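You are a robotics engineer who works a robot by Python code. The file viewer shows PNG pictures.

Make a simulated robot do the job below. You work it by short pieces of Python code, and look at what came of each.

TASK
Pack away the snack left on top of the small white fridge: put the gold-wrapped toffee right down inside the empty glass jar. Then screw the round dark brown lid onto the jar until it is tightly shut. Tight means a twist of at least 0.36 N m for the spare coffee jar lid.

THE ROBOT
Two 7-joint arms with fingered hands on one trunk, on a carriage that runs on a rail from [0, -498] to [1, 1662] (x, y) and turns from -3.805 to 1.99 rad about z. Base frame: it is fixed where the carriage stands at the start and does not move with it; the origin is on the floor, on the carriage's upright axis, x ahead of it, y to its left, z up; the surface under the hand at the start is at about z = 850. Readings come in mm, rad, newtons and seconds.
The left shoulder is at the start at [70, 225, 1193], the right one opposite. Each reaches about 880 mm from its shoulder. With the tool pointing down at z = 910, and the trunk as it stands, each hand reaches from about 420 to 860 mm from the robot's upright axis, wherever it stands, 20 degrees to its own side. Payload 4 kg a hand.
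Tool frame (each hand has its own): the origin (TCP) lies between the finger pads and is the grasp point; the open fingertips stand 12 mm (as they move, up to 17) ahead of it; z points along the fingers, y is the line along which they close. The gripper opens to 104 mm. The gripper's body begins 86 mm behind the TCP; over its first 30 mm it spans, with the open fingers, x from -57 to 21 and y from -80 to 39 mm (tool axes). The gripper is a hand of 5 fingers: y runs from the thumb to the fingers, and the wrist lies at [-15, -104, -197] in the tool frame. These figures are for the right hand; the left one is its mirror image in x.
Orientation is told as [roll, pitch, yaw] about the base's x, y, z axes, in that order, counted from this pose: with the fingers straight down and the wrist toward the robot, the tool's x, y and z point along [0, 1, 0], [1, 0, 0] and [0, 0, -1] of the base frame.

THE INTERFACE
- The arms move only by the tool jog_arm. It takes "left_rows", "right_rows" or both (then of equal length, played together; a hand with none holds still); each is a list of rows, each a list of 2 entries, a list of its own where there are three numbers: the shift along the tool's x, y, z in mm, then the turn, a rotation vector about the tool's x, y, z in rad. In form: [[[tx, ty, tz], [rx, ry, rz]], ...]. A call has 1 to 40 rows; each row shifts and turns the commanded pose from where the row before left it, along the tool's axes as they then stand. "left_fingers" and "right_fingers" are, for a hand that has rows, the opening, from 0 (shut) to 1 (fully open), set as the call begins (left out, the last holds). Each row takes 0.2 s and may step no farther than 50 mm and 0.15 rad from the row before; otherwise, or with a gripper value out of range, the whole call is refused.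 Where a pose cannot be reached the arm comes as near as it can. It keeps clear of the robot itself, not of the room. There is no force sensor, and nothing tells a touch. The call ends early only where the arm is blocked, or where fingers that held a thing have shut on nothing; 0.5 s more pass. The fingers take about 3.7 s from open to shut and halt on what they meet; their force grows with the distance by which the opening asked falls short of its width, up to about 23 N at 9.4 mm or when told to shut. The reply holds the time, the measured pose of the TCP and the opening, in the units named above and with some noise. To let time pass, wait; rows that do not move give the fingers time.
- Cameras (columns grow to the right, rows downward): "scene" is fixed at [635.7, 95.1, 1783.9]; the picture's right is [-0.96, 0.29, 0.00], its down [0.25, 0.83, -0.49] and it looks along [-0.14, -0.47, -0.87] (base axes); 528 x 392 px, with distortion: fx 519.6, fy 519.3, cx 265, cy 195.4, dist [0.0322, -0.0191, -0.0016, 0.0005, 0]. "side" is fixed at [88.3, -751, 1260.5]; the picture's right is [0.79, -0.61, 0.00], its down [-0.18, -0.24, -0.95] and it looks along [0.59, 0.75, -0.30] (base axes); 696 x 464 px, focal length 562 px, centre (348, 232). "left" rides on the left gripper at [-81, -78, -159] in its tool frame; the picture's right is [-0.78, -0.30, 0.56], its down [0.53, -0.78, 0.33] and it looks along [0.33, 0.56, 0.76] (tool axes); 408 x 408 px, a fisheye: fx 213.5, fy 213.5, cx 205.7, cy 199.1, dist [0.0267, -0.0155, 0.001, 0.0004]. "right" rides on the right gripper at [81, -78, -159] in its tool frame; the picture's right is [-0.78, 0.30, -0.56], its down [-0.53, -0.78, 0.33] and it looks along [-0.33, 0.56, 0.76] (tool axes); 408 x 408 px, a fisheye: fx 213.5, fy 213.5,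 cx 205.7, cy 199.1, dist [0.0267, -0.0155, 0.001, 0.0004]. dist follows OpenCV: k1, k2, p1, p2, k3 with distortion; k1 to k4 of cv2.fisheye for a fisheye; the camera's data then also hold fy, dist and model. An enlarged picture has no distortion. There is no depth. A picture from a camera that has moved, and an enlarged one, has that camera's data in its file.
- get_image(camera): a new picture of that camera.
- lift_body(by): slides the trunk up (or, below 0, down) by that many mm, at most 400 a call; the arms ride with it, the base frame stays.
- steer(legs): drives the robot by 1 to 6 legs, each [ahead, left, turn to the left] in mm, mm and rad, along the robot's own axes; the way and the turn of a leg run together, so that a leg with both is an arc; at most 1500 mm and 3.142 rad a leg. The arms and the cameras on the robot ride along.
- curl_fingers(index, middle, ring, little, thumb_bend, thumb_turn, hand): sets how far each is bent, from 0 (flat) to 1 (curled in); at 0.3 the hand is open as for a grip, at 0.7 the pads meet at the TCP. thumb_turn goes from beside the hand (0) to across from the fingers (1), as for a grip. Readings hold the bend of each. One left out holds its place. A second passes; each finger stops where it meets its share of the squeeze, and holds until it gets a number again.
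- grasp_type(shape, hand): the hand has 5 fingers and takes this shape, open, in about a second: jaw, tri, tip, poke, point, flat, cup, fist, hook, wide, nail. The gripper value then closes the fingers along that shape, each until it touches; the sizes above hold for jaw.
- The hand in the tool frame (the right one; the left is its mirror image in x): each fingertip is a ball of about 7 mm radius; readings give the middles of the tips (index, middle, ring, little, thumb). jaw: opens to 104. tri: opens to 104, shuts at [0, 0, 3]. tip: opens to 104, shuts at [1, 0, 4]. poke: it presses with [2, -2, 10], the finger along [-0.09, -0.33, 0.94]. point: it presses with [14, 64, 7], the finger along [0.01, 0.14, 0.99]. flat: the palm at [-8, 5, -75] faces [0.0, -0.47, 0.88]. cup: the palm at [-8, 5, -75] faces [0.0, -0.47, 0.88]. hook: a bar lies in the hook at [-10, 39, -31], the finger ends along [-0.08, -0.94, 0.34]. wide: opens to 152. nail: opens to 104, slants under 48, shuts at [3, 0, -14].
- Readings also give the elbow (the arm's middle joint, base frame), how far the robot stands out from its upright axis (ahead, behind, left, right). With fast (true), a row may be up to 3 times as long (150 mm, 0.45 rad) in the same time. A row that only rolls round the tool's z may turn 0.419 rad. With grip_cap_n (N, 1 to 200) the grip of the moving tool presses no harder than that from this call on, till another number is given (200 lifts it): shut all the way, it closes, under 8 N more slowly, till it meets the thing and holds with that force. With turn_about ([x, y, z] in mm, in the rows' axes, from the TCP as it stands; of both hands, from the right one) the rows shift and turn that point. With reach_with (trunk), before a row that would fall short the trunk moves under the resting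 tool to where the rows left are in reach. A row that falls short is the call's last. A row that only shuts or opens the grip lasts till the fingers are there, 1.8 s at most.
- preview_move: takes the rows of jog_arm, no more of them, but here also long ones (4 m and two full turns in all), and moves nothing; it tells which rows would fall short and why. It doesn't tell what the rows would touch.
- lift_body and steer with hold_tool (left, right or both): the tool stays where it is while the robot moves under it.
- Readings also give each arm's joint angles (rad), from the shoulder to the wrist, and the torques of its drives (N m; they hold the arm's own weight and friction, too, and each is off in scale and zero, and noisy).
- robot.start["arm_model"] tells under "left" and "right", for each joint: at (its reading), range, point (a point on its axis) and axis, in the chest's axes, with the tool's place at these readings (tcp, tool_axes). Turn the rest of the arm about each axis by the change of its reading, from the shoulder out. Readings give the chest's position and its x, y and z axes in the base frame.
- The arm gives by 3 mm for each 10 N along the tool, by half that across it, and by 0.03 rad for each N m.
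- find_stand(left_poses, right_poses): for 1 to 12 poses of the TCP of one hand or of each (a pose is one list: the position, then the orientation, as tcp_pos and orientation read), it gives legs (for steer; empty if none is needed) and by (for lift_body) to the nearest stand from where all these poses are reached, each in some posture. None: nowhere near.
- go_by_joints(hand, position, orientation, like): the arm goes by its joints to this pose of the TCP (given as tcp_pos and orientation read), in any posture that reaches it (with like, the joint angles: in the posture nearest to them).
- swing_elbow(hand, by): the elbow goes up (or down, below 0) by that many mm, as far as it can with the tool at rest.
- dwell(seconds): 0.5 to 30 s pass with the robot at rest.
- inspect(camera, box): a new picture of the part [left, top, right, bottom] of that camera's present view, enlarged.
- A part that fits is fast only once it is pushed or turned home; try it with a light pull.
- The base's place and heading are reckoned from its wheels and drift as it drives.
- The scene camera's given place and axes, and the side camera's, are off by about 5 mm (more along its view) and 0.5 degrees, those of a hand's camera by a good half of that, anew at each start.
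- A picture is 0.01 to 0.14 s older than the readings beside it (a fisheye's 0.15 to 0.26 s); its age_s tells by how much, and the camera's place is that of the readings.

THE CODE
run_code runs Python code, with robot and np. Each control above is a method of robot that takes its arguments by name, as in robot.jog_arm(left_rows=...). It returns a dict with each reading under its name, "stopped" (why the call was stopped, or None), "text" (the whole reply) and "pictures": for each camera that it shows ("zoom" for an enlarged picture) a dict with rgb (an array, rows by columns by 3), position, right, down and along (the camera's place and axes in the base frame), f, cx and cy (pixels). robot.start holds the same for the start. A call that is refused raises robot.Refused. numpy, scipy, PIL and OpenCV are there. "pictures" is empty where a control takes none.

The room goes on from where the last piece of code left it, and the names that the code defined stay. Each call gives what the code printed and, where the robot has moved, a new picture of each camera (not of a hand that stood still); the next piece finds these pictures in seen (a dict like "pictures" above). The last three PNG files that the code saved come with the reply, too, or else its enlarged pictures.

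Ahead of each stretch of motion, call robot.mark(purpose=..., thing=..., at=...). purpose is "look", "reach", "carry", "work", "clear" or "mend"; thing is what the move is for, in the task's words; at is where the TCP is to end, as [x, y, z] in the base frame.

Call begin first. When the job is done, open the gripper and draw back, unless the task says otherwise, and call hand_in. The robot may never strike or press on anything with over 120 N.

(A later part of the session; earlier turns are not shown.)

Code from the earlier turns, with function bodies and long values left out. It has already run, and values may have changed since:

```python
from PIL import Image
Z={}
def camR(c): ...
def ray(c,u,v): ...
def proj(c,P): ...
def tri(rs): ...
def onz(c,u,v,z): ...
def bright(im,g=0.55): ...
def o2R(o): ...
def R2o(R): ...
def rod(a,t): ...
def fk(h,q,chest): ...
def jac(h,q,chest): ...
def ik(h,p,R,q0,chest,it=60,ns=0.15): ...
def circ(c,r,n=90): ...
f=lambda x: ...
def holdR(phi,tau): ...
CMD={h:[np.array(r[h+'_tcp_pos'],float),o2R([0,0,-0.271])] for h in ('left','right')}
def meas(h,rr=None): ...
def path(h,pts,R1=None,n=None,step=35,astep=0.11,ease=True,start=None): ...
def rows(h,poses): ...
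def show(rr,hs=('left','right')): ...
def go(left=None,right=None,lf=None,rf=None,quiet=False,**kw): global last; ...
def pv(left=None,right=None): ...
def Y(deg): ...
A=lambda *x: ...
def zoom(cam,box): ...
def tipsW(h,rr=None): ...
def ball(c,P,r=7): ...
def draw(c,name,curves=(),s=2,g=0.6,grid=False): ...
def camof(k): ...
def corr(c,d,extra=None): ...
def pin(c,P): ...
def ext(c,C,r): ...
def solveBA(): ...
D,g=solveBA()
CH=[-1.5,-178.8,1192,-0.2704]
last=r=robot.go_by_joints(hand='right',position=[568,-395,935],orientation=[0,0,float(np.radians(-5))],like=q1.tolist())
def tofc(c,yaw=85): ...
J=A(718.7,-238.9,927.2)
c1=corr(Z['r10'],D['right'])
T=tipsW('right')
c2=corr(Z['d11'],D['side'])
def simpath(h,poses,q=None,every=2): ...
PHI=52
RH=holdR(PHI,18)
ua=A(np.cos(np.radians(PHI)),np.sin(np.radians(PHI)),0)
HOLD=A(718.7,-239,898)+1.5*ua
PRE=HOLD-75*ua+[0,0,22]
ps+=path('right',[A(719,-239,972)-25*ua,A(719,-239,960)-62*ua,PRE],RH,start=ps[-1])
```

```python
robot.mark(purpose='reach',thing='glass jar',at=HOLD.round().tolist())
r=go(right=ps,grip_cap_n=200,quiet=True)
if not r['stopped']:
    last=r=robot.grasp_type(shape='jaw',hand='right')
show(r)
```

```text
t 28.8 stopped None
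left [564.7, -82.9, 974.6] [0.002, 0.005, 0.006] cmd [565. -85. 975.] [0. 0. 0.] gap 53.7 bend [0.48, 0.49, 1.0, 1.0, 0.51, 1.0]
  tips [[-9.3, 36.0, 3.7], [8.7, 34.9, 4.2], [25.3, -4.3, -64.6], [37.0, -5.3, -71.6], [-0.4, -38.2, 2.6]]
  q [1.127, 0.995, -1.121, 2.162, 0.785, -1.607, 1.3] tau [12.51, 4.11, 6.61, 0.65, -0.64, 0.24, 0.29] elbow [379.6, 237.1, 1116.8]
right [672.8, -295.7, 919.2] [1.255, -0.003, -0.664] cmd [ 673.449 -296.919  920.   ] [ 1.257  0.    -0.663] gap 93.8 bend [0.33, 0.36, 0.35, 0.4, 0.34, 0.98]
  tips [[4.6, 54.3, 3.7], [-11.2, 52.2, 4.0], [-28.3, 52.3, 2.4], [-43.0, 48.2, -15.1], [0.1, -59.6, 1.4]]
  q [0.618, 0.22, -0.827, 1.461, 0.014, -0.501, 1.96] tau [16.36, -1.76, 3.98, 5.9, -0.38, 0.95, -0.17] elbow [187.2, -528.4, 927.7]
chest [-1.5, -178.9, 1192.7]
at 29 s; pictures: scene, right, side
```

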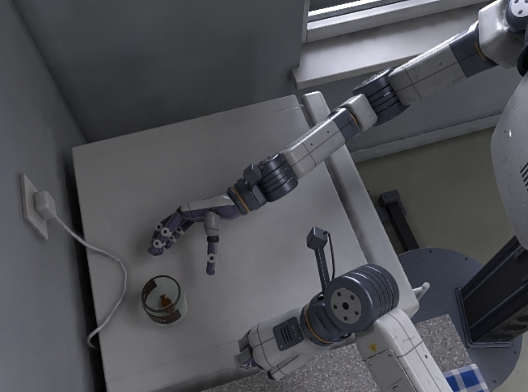

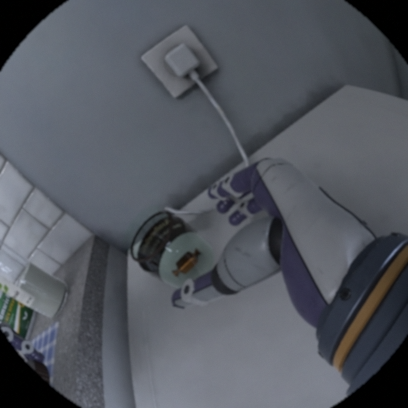

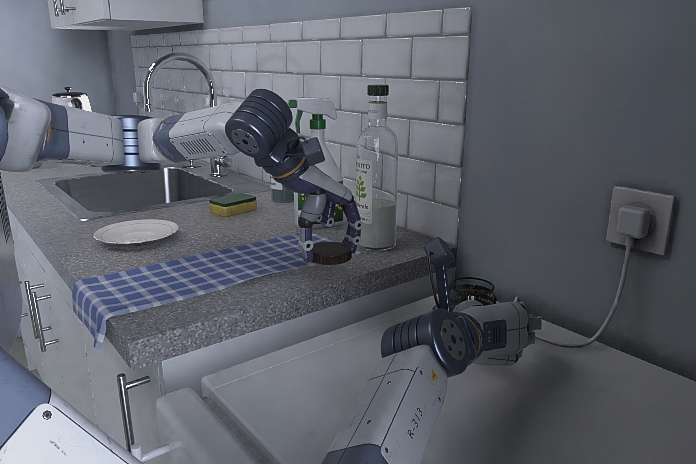

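```python
Z['d12']=zoom('side',[280,205,390,278]);Z['l12']=zoom('left',[165,185,275,295]);r12=r
r=go(right=path('right',[HOLD-35*ua+[0,0,7],HOLD+[0,0,1]],n=5),rf=0.9)
Z['r13']=zoom('right',[120,160,270,320]);T=tipsW('right');c1=corr(Z['r13'],D['right'])
draw(c1,'a.png',[ball(c1,T[i]) for i in range(5)]+[circ(J,33.3)]);print(T,np.linalg.norm(T[:,:2]-J[:2],axis=1))
Z['s13']=zoom('scene',[115,245,225,337]);c3=corr(Z['s13'],D['scene']);draw(c3,'b.png',[ball(c3,T[i]) for i in range(5)]+[circ(J,33.3)]);
p,R=meas('left',r12);c2=corr(Z['d12'],D['side'])
def lidc(p,R,o=(-1,-0.5,-1.2),h=13.7,r=33.2): return [p+(circ([o[0],o[1],o[2]+dz],r))@R.T for dz in (0,h)]
draw(c2,'c.png',lidc(p,R));
```

```text
t 30.6 stopped None
right [719.9, -236.2, 898.8] [1.256, -0.003, -0.664] cmd [ 719.623 -237.818  899.   ] [ 1.257  0.    -0.663] gap 95.6 bend [0.34, 0.34, 0.34, 0.34, 0.33, 0.98]
  tips [[5.9, 51.3, 5.0], [-11.4, 53.8, 3.5], [-26.7, 53.4, 0.7], [-42.9, 53.5, -16.8], [-0.1, -54.6, 2.8]]
  q [0.679, -0.009, -0.812, 1.148, -0.124, -0.398, 1.988] tau [16.98, -4.16, 3.05, 6.64, -0.37, 0.88, -0.2] elbow [227.4, -457.3, 937.6]
chest [-1.5, -178.9, 1192.3]
[[ 764.346 -262.624  903.016]
 [ 762.173 -269.536  887.038]
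 [ 757.33  -275.142  873.356]
 [ 744.087 -292.277  863.37 ]
 [ 678.525 -200.481  897.674]] [51.444 53.183 52.97  59.107 55.588]
at 31 s; pictures: scene, right, side, a.png, b.png, c.png
```

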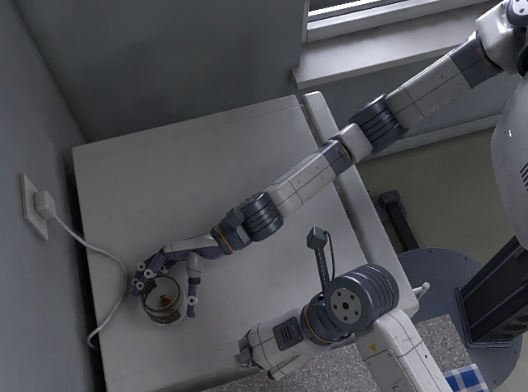

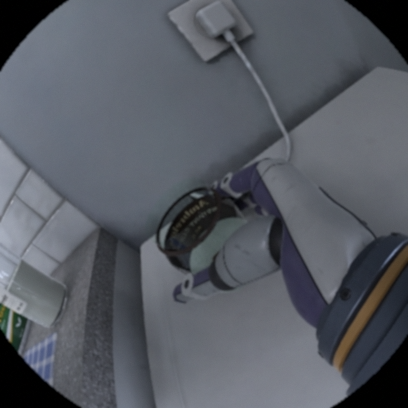

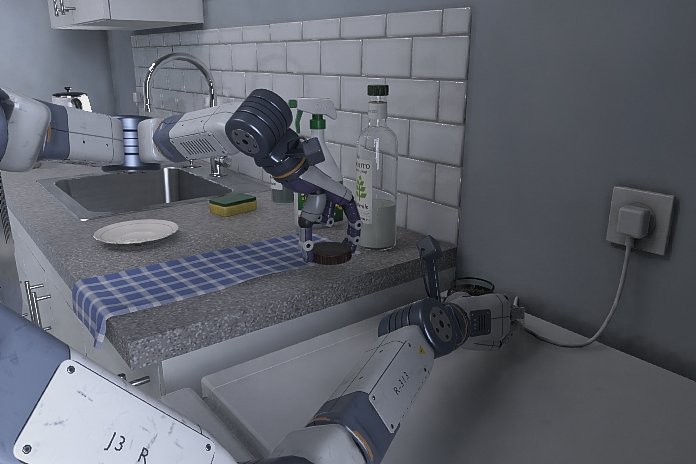

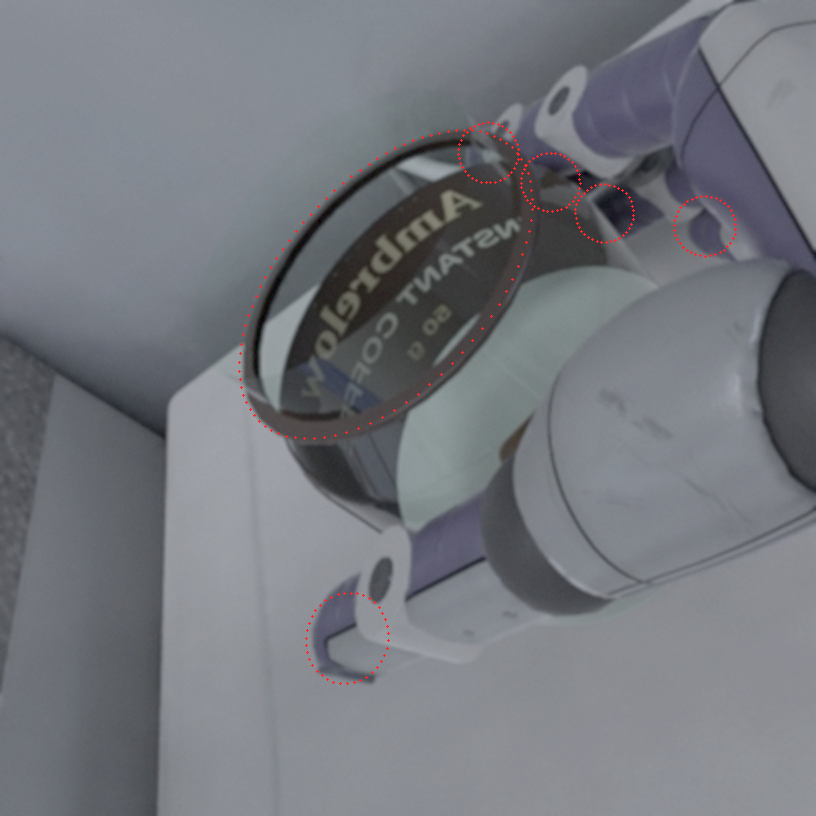

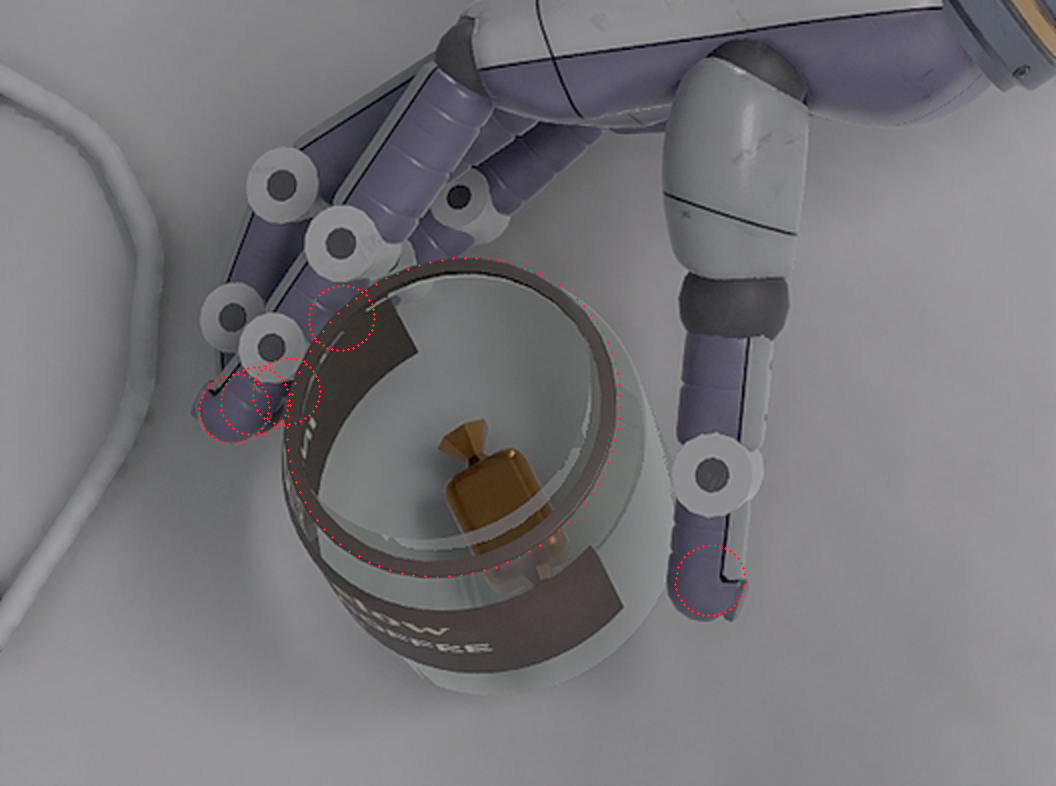

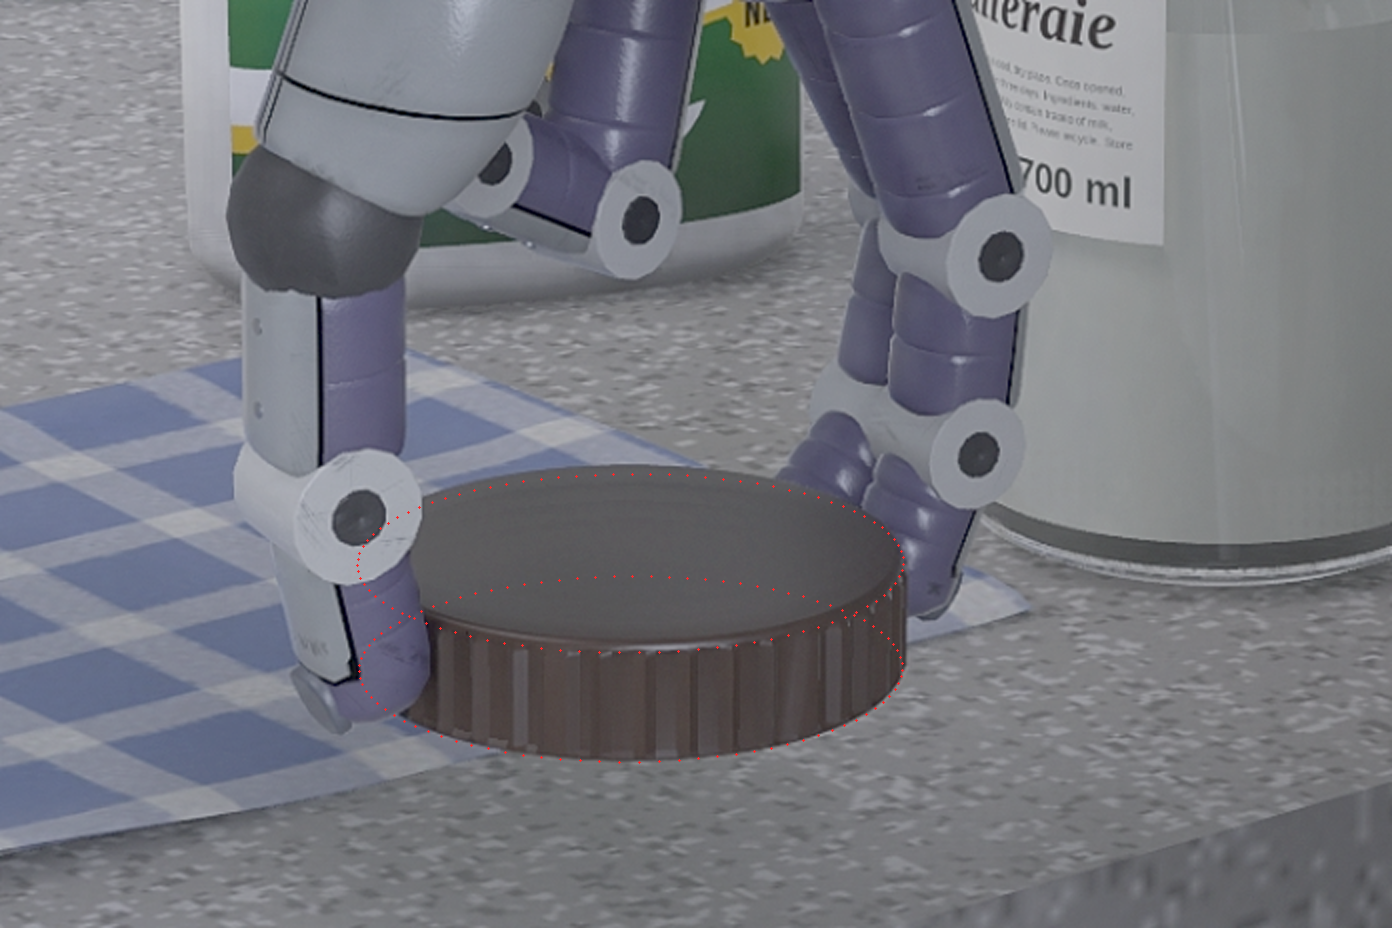

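```python
last=r=robot.curl_fingers(hand='right',index=0.7,middle=0.7,ring=0.7,thumb_bend=0.7);show(r,['right'])
Z['r14']=zoom('right',[120,160,270,320]);T=tipsW('right');c1=corr(Z['r14'],D['right'])
draw(c1,'a.png',[circ(J,33.3)]);print(T,np.linalg.norm(T[:,:2]-J[:2],axis=1))
Z['s14']=zoom('scene',[115,245,225,337]);c3=corr(Z['s14'],D['scene']);draw(c3,'b.png',[circ(J,33.3)]);
Z['d14']=zoom('side',[415,255,531,332]);c2=corr(Z['d14'],D['side']);draw(c2,'c.png',[circ(J,33.3)]);
```

```text
t 31.8 stopped None
right [719.9, -236.6, 898.4] [1.256, -0.004, -0.668] cmd [ 719.623 -237.818  899.   ] [ 1.257  0.    -0.663] gap 69.1 bend [0.4, 0.43, 0.45, 0.35, 0.36, 0.98]
  tips [[10.9, 41.4, 7.0], [-13.6, 40.6, 9.8], [-32.6, 37.9, 3.4], [-45.6, 53.0, -17.2], [2.7, -42.6, 4.3]]
  q [0.679, -0.009, -0.81, 1.15, -0.127, -0.398, 1.988] tau [16.41, -5.67, 3.09, 6.42, -0.26, 1.04, -0.11] elbow [227.8, -457.2, 935.6]
chest [-1.5, -178.9, 1192.3]
[[ 758.589 -254.348  906.763]
 [ 754.987 -257.778  882.597]
 [ 745.505 -265.541  866.501]
 [ 742.752 -293.447  860.579]
 [ 689.503 -206.344  899.466]] [42.776 40.904 37.792 59.614 43.731]
at 32 s; pictures: scene, right, side, a.png, b.png, c.png
```

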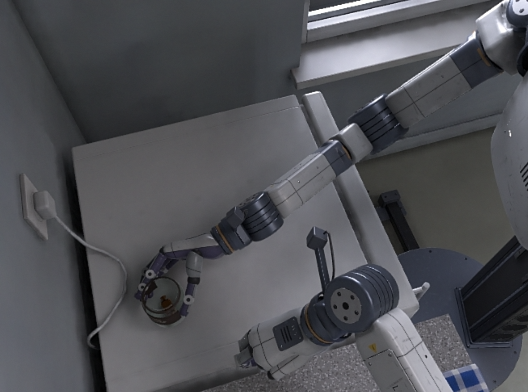

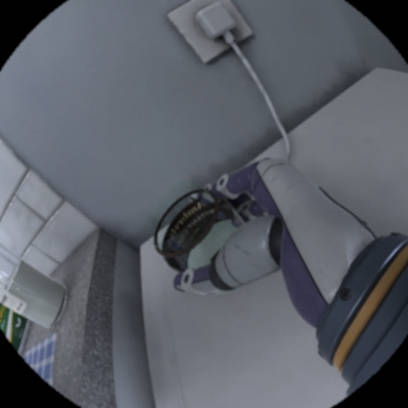

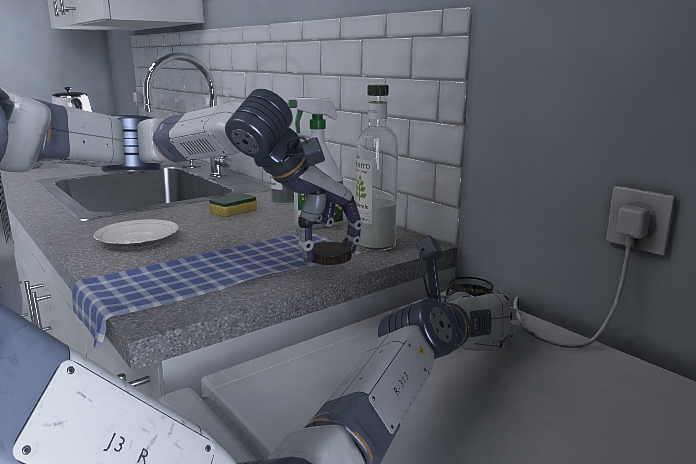

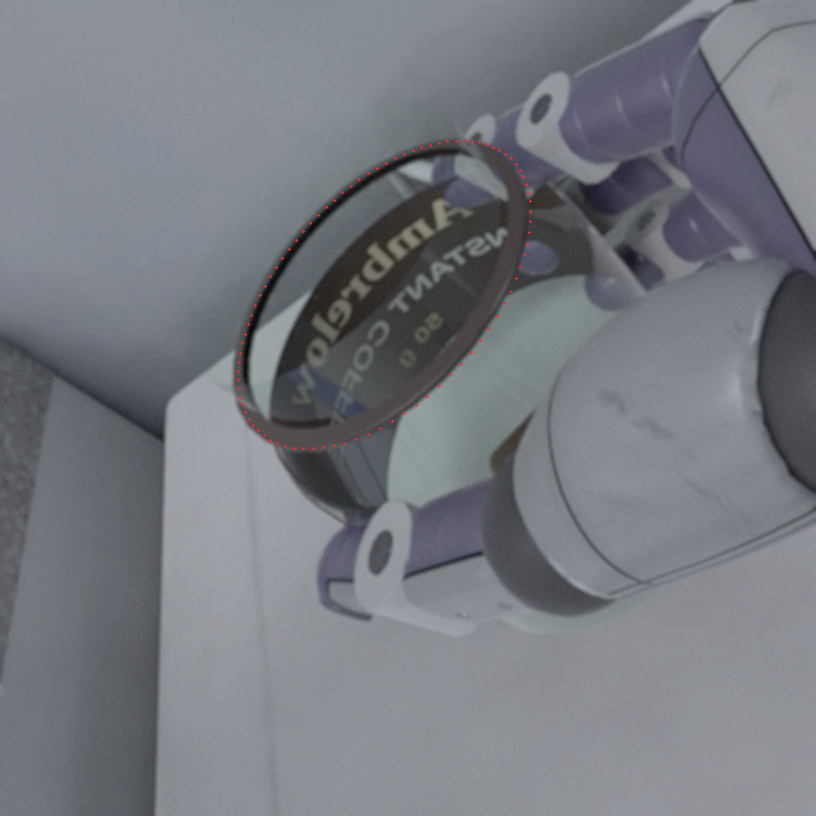

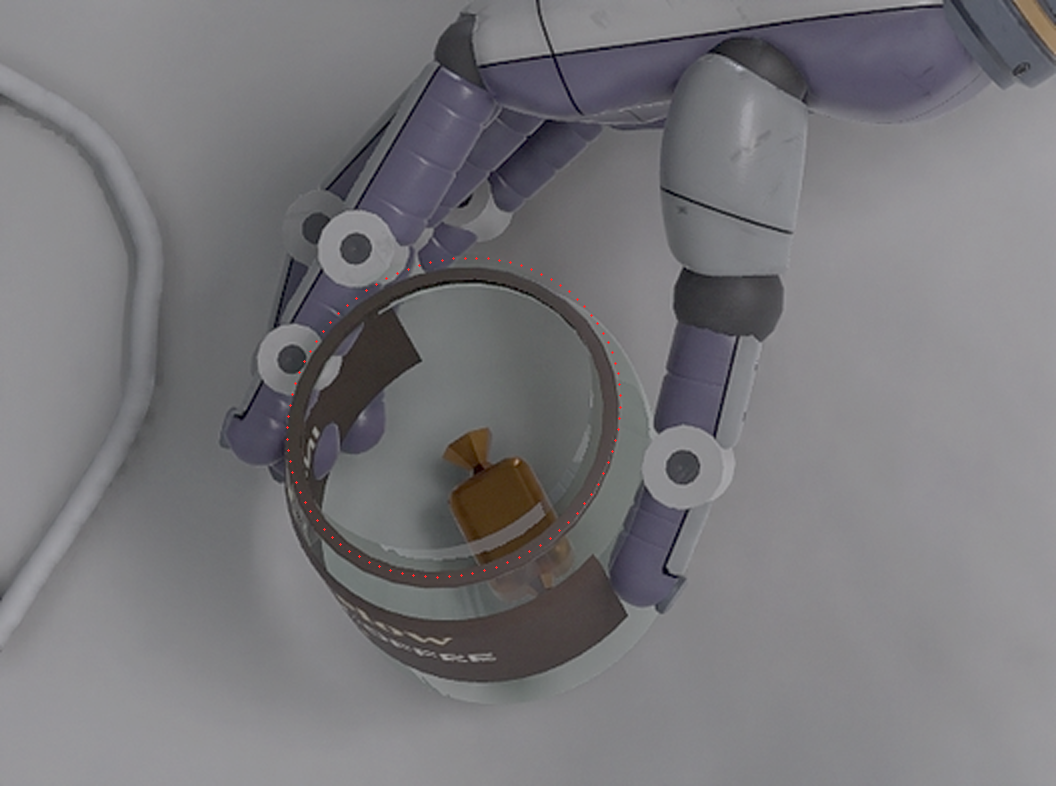

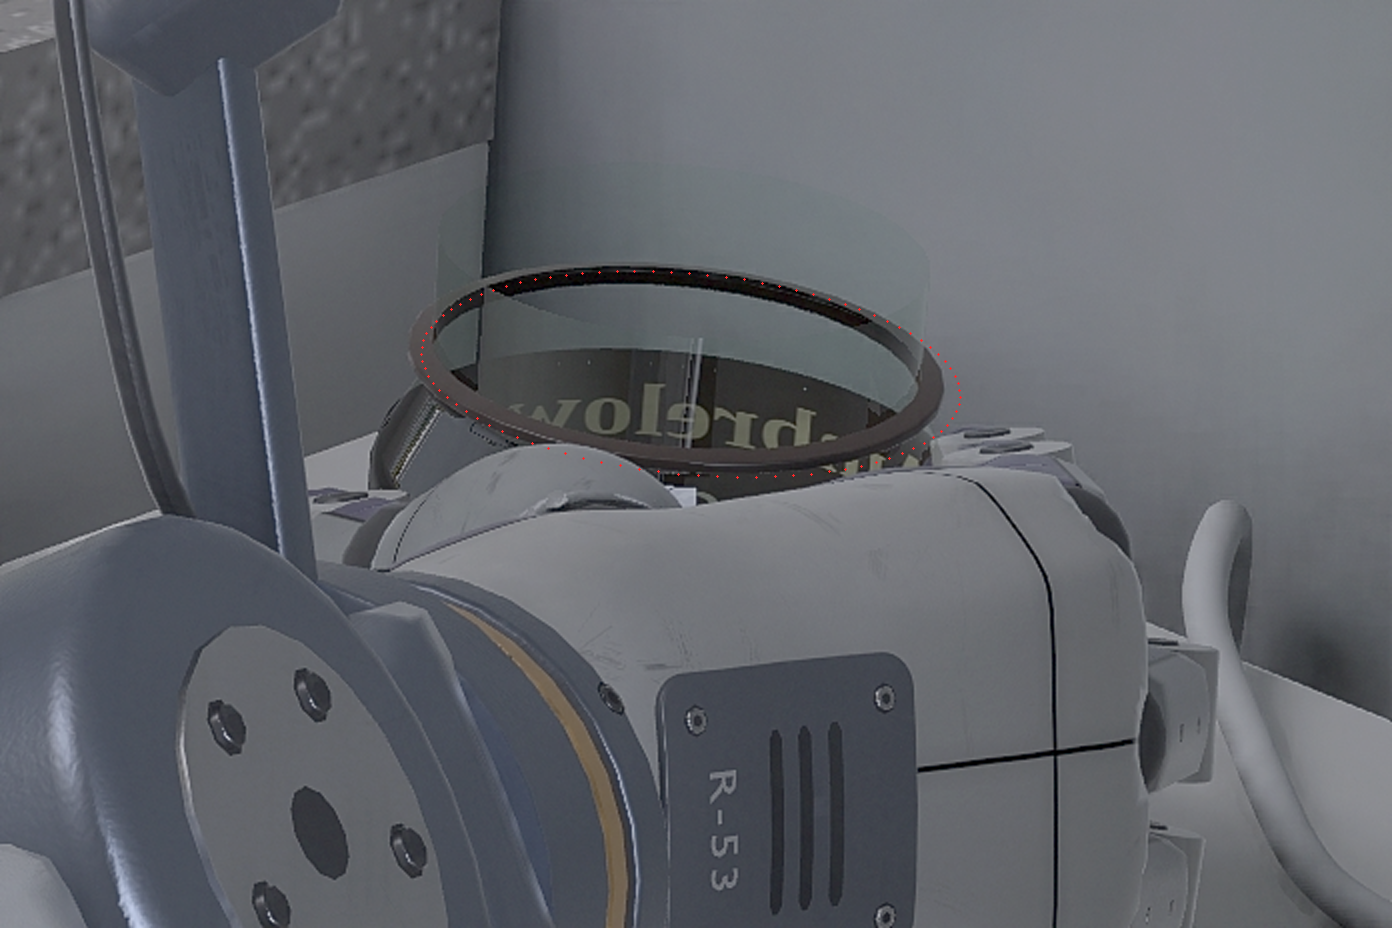

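```python
J=A(718.6,-236.7,927.2);Y0=60
ps=path('left',[[640,-150,990],[700,-218,985],[718.6,-236.7,968]],Y(Y0),step=22,astep=0.10)
tw=[(A(718.6,-236.7,941),Y(y)) for y in np.arange(Y0,-106,-7.5)]
print(len(ps),len(tw),max(np.linalg.norm(x[1]) for x in rows('left',ps)))
simpath('left',ps+tw,every=3);pv(left=ps+tw);
```

```text
11 23 0.11880302797196565
0 [575. -93. 978.] [ 1.15  0.94 -1.12  2.12  0.77 -1.66  1.34] 0.0 elb [ 389.  220. 1112.] wr [ 470.  -84. 1175.] cam [ 502. -178. 1137.]
3 [ 621. -132.  989.] [ 1.23  0.69 -1.15  1.85  0.7  -1.85  1.51] 0.0 elb [ 431.  145. 1108.] wr [ 518. -153. 1186.] cam [ 575. -235. 1148.]
6 [ 673. -187.  989.] [ 1.31  0.39 -1.18  1.42  0.62 -1.97  1.7 ] 0.0 elb [ 457.   44. 1115.] wr [ 583. -243. 1186.] cam [ 665. -299. 1148.]
9 [ 711. -229.  977.] [ 1.37  0.11 -1.19  0.91  0.56 -1.94  1.82] 0.0 elb [ 454.  -51. 1133.] wr [ 641. -308. 1174.] cam [ 736. -339. 1136.]
12 [ 719. -237.  941.] [ 1.33  0.1  -1.21  0.87  0.54 -1.84  1.78] 0.0 elb [ 450.  -55. 1118.] wr [ 643. -310. 1138.] cam [ 735. -348. 1100.]
15 [ 719. -237.  941.] [ 1.3   0.25 -1.24  1.13  0.57 -1.69  1.53] 0.0 elb [ 455.   -3. 1109.] wr [ 621. -276. 1138.] cam [ 692. -346. 1100.]
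18 [ 719. -237.  941.] [ 1.28  0.38 -1.25  1.29  0.64 -1.47  1.23] 0.0 elb [ 455.   42. 1106.] wr [ 613. -235. 1138.] cam [ 652. -327. 1100.]
21 [ 719. -237.  941.] [ 1.27  0.48 -1.23  1.34  0.79 -1.25  0.85] 0.0 elb [ 451.   74. 1106.] wr [ 622. -195. 1138.] cam [ 622. -295. 1100.]
24 [ 719. -237.  941.] [ 1.27  0.53 -1.21  1.29  1.05 -1.07  0.35] 0.0 elb [ 448.   90. 1108.] wr [ 645. -161. 1138.] cam [ 607. -253. 1100.]
27 [ 719. -237.  941.] [ 1.27  0.5  -1.16  1.14  1.37 -1.06 -0.25] 0.0 elb [ 450.   83. 1108.] wr [ 679. -139. 1138.] cam [ 609. -210. 1100.]
30 [ 719. -237.  941.] [ 1.3   0.4  -1.1   0.87  1.62 -1.22 -0.84] 0.0 elb [ 456.   50. 1114.] wr [ 720. -131. 1138.] cam [ 628. -170. 1100.]
33 [ 719. -237.  941.] [ 1.4   0.19 -1.08  0.37  1.72 -1.48 -1.44] 0.0 elb [ 460.  -26. 1145.] wr [ 760. -140. 1138.] cam [ 661. -140. 1100.]
every row is in reach
left fingertips at the last pose, as now bent (base frame): [[703.0, -267.0, 936.0], [718.0, -270.0, 936.0], [745.0, -236.0, 1005.0], [757.0, -238.0, 1011.0], [729.0, -197.0, 937.0]]
at 32 s; pictures: scene, side
```

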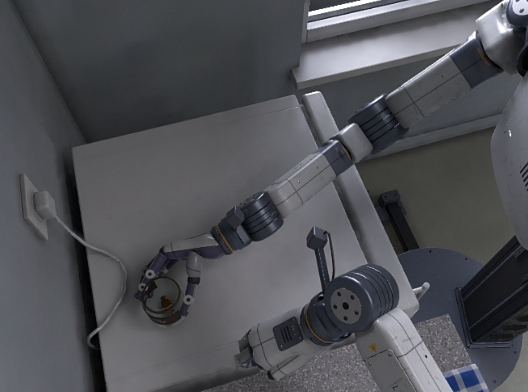

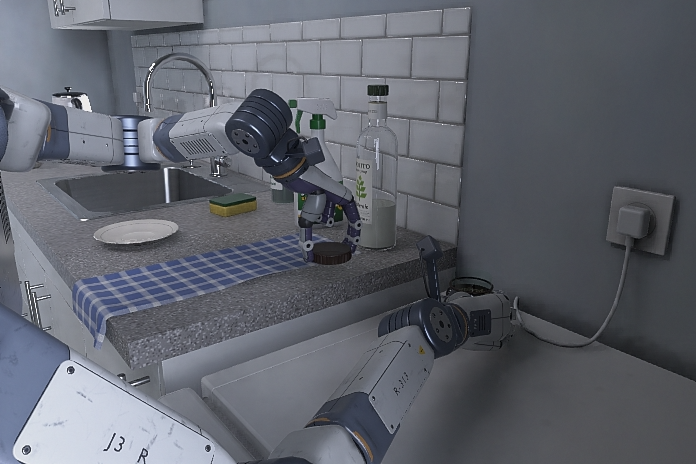

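```python
robot.mark(purpose='carry',thing='round dark brown lid',at=[718,-236,945])
CMD['left'][0]=A(565.2,-84,974.6)
ps=path('left',[[640,-155,982],[700,-218,977],[718,-235.8,962]],Y(Y0),step=20,astep=0.09)
r=go(left=ps)
def look3(tag,rr=None,curves=True):
    rr=rr or last
    Z['d'+tag]=zoom('side',[415,245,531,322]);Z['r'+tag]=zoom('right',[115,150,245,280]);Z['l'+tag]=zoom('left',[160,180,290,310])
    p,R=meas('left',rr);cv=(lidc(p,R)+[circ(J,33.3)]) if curves else []
    draw(corr(Z['d'+tag],D['side']),'a.png',cv)
    Image.fromarray(np.hstack([draw(corr(Z['r'+tag],D['right']),None,cv,g=0.5),draw(corr(Z['l'+tag],D['left']),None,cv,g=0.5)])).save('b.png')
look3('15');r15=r
```

```text
t 34.8 stopped None
left [720.5, -234.4, 962.1] [0.007, 0.002, 1.053] cmd [ 718.  -235.8  962. ] [0.    0.    1.047] gap 53.5 bend [0.48, 0.48, 1.0, 1.0, 0.52, 0.99]
  tips [[-9.4, 36.4, 3.3], [8.0, 34.1, 3.9], [25.3, -4.3, -64.6], [37.0, -5.3, -71.6], [-1.4, -38.1, 2.8]]
  q [1.396, 0.049, -1.251, 0.754, 0.611, -1.887, 1.861] tau [20.77, 1.04, 3.42, 1.5, -0.69, -0.24, 0.32] elbow [449.6, -72.0, 1140.7]
chest [-1.6, -178.9, 1192.3]
at 35 s; pictures: scene, left, side, a.png, b.png
```

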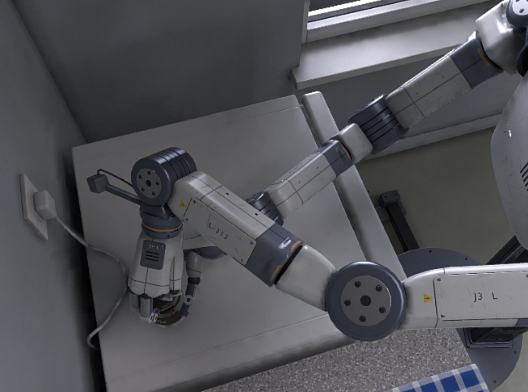

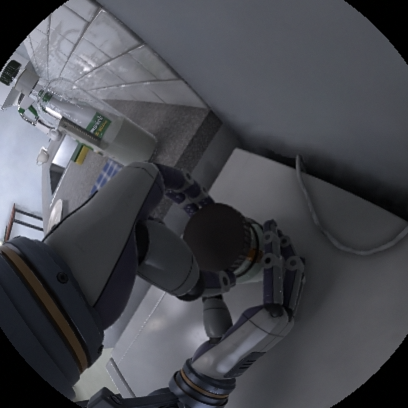

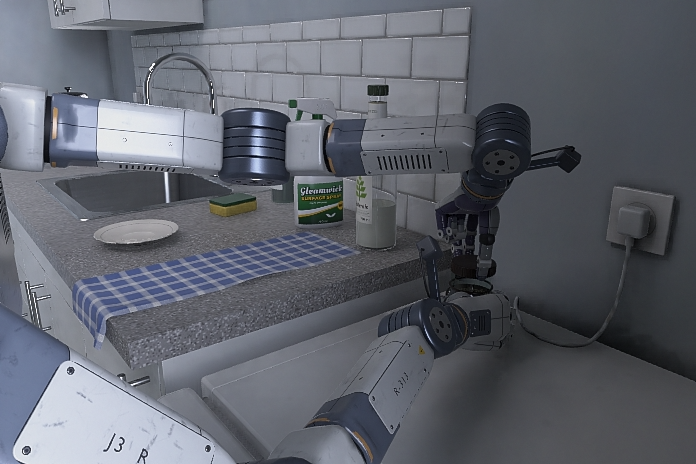

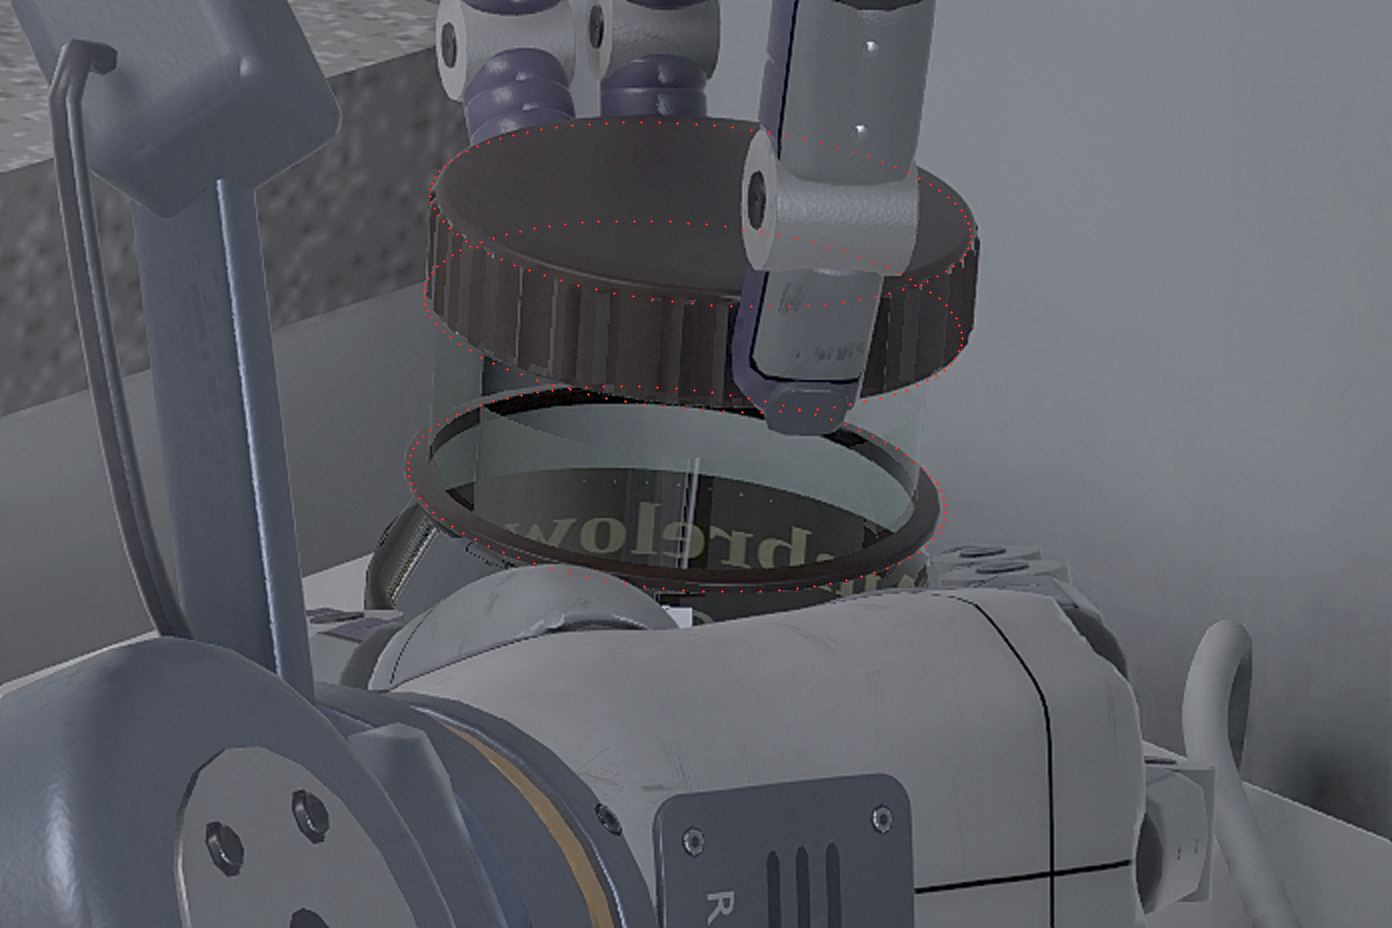

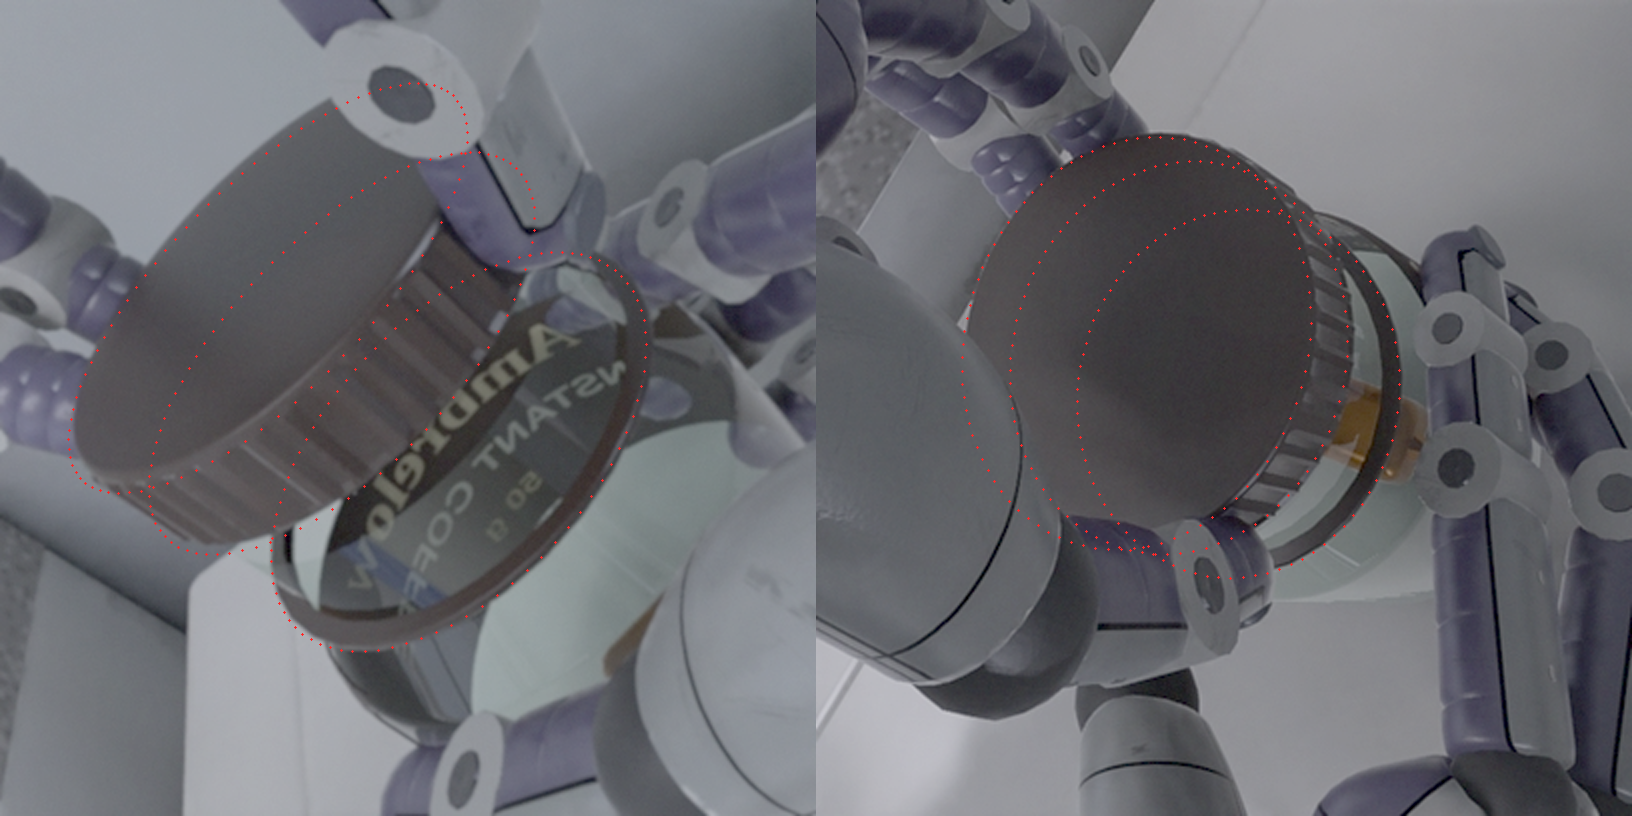

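```python
r=go(left=path('left',CMD['left'][0]+[-2.8,-1.0,-6.5],o2R([-0.004,-0.001,np.radians(Y0)]),n=2))
look3('16');r16=r
```

```text
t 35.6 stopped None
left [717.1, -235.1, 955.2] [-0.004, -0.004, 1.055] cmd [ 715.2 -236.8  955.5] [-0.004 -0.001  1.047] gap 53.5 bend [0.48, 0.48, 1.0, 1.0, 0.52, 0.99]
  tips [[-9.4, 36.4, 3.3], [8.0, 34.1, 3.9], [25.3, -4.3, -64.6], [37.0, -5.3, -71.6], [-1.4, -38.1, 2.8]]
  q [1.379, 0.063, -1.251, 0.794, 0.602, -1.892, 1.885] tau [21.42, 0.73, 3.84, 1.71, -0.62, -0.19, 0.3] elbow [451.7, -68.4, 1133.4]
chest [-1.6, -178.8, 1192.3]
at 36 s; pictures: scene, left, side, a.png, b.png
```

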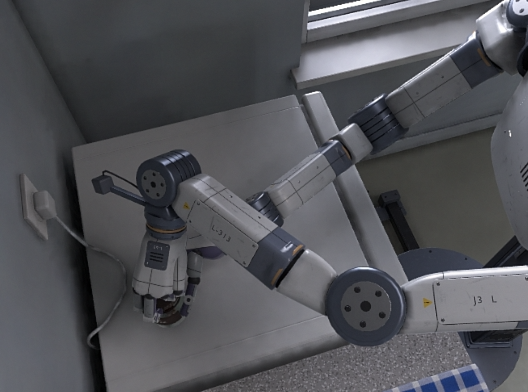

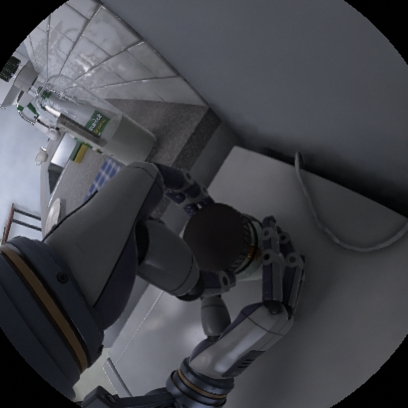

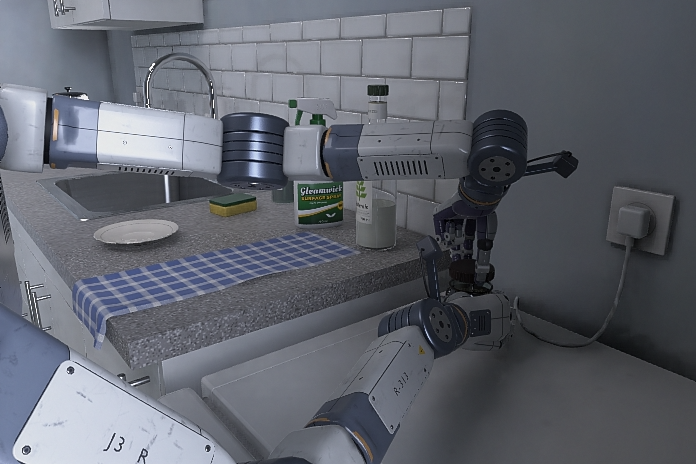

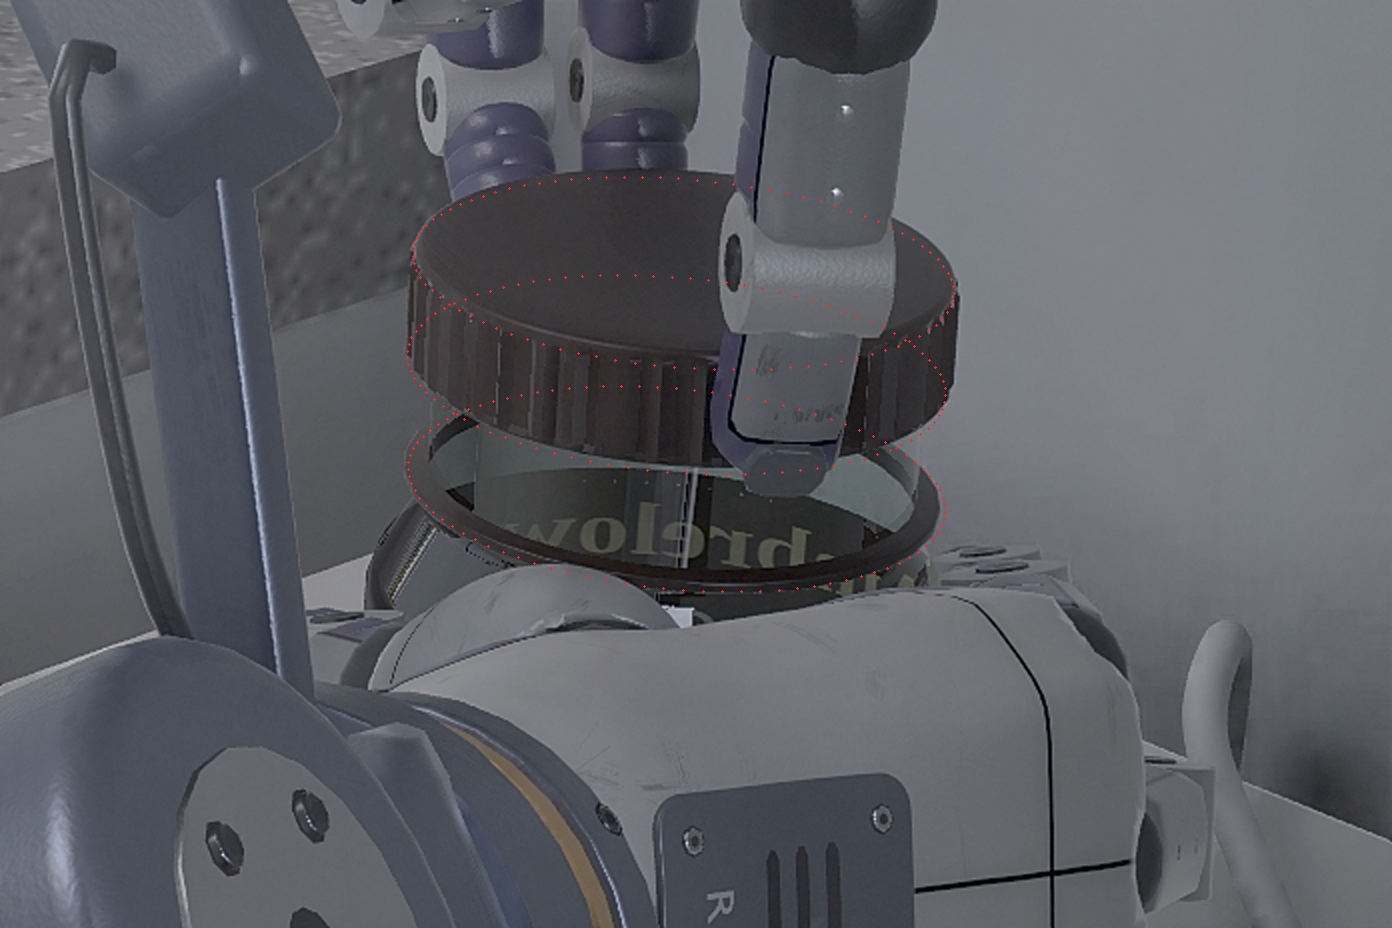

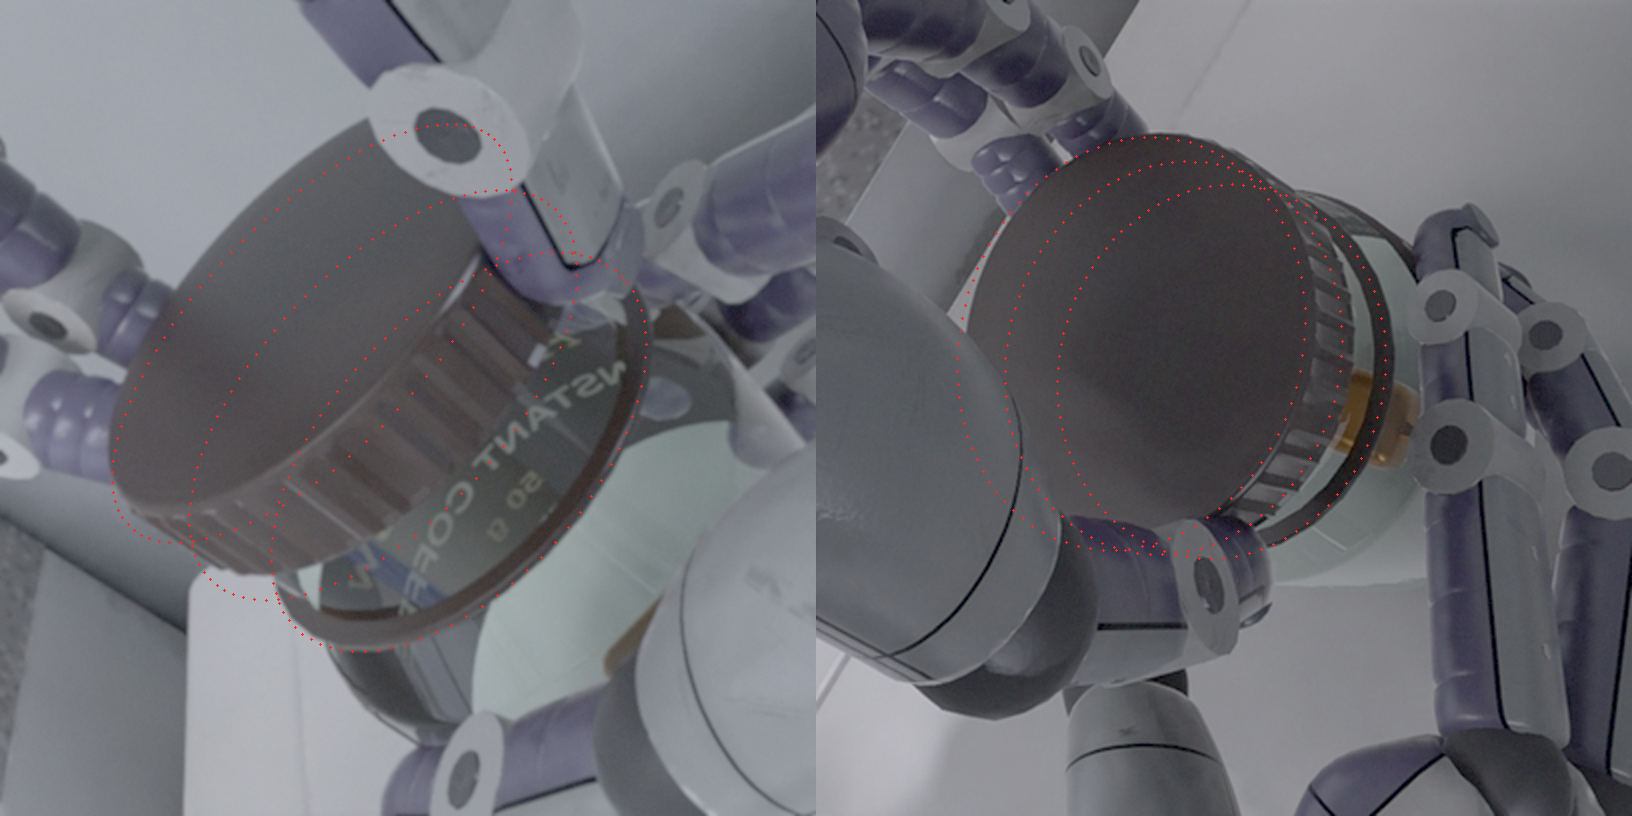

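```python
ps=path('left',CMD['left'][0]+[0.3,0,-12.5],n=4)
r=go(left=ps+[ps[-1]]);show(r,['right'])
look3('17');r17=r
```

```text
t 36.6 stopped None
left [716.0, -234.5, 946.3] [-0.006, -0.003, 1.054] cmd [ 715.5 -236.8  943. ] [-0.004 -0.001  1.047] gap 53.5 bend [0.48, 0.48, 1.0, 1.0, 0.52, 0.99]
  tips [[-9.4, 36.4, 3.3], [8.0, 34.1, 3.9], [25.3, -4.3, -64.6], [37.0, -5.3, -71.6], [-1.4, -38.1, 2.8]]
  q [1.361, 0.065, -1.251, 0.796, 0.595, -1.878, 1.894] tau [17.94, 1.08, 3.28, 1.11, -0.18, -0.47, 0.24] elbow [451.2, -67.8, 1131.2]
chest [-2.1, -178.8, 1192.3]
t 36.6 stopped None
right [719.7, -236.4, 898.6] [1.254, -0.005, -0.665] cmd [ 719.623 -237.818  899.   ] [ 1.257  0.    -0.663] gap 69.6 bend [0.4, 0.43, 0.45, 0.35, 0.36, 0.98]
  tips [[10.9, 41.4, 7.0], [-12.5, 40.0, 9.9], [-32.6, 37.9, 3.4], [-45.6, 53.0, -17.2], [2.7, -42.6, 4.3]]
  q [0.677, -0.009, -0.81, 1.148, -0.127, -0.396, 1.988] tau [17.07, -4.79, 3.25, 6.75, -0.29, 0.96, -0.09] elbow [227.6, -458.1, 938.7]
chest [-2.1, -178.8, 1192.3]
at 37 s; pictures: scene, left, side, a.png, b.png
```

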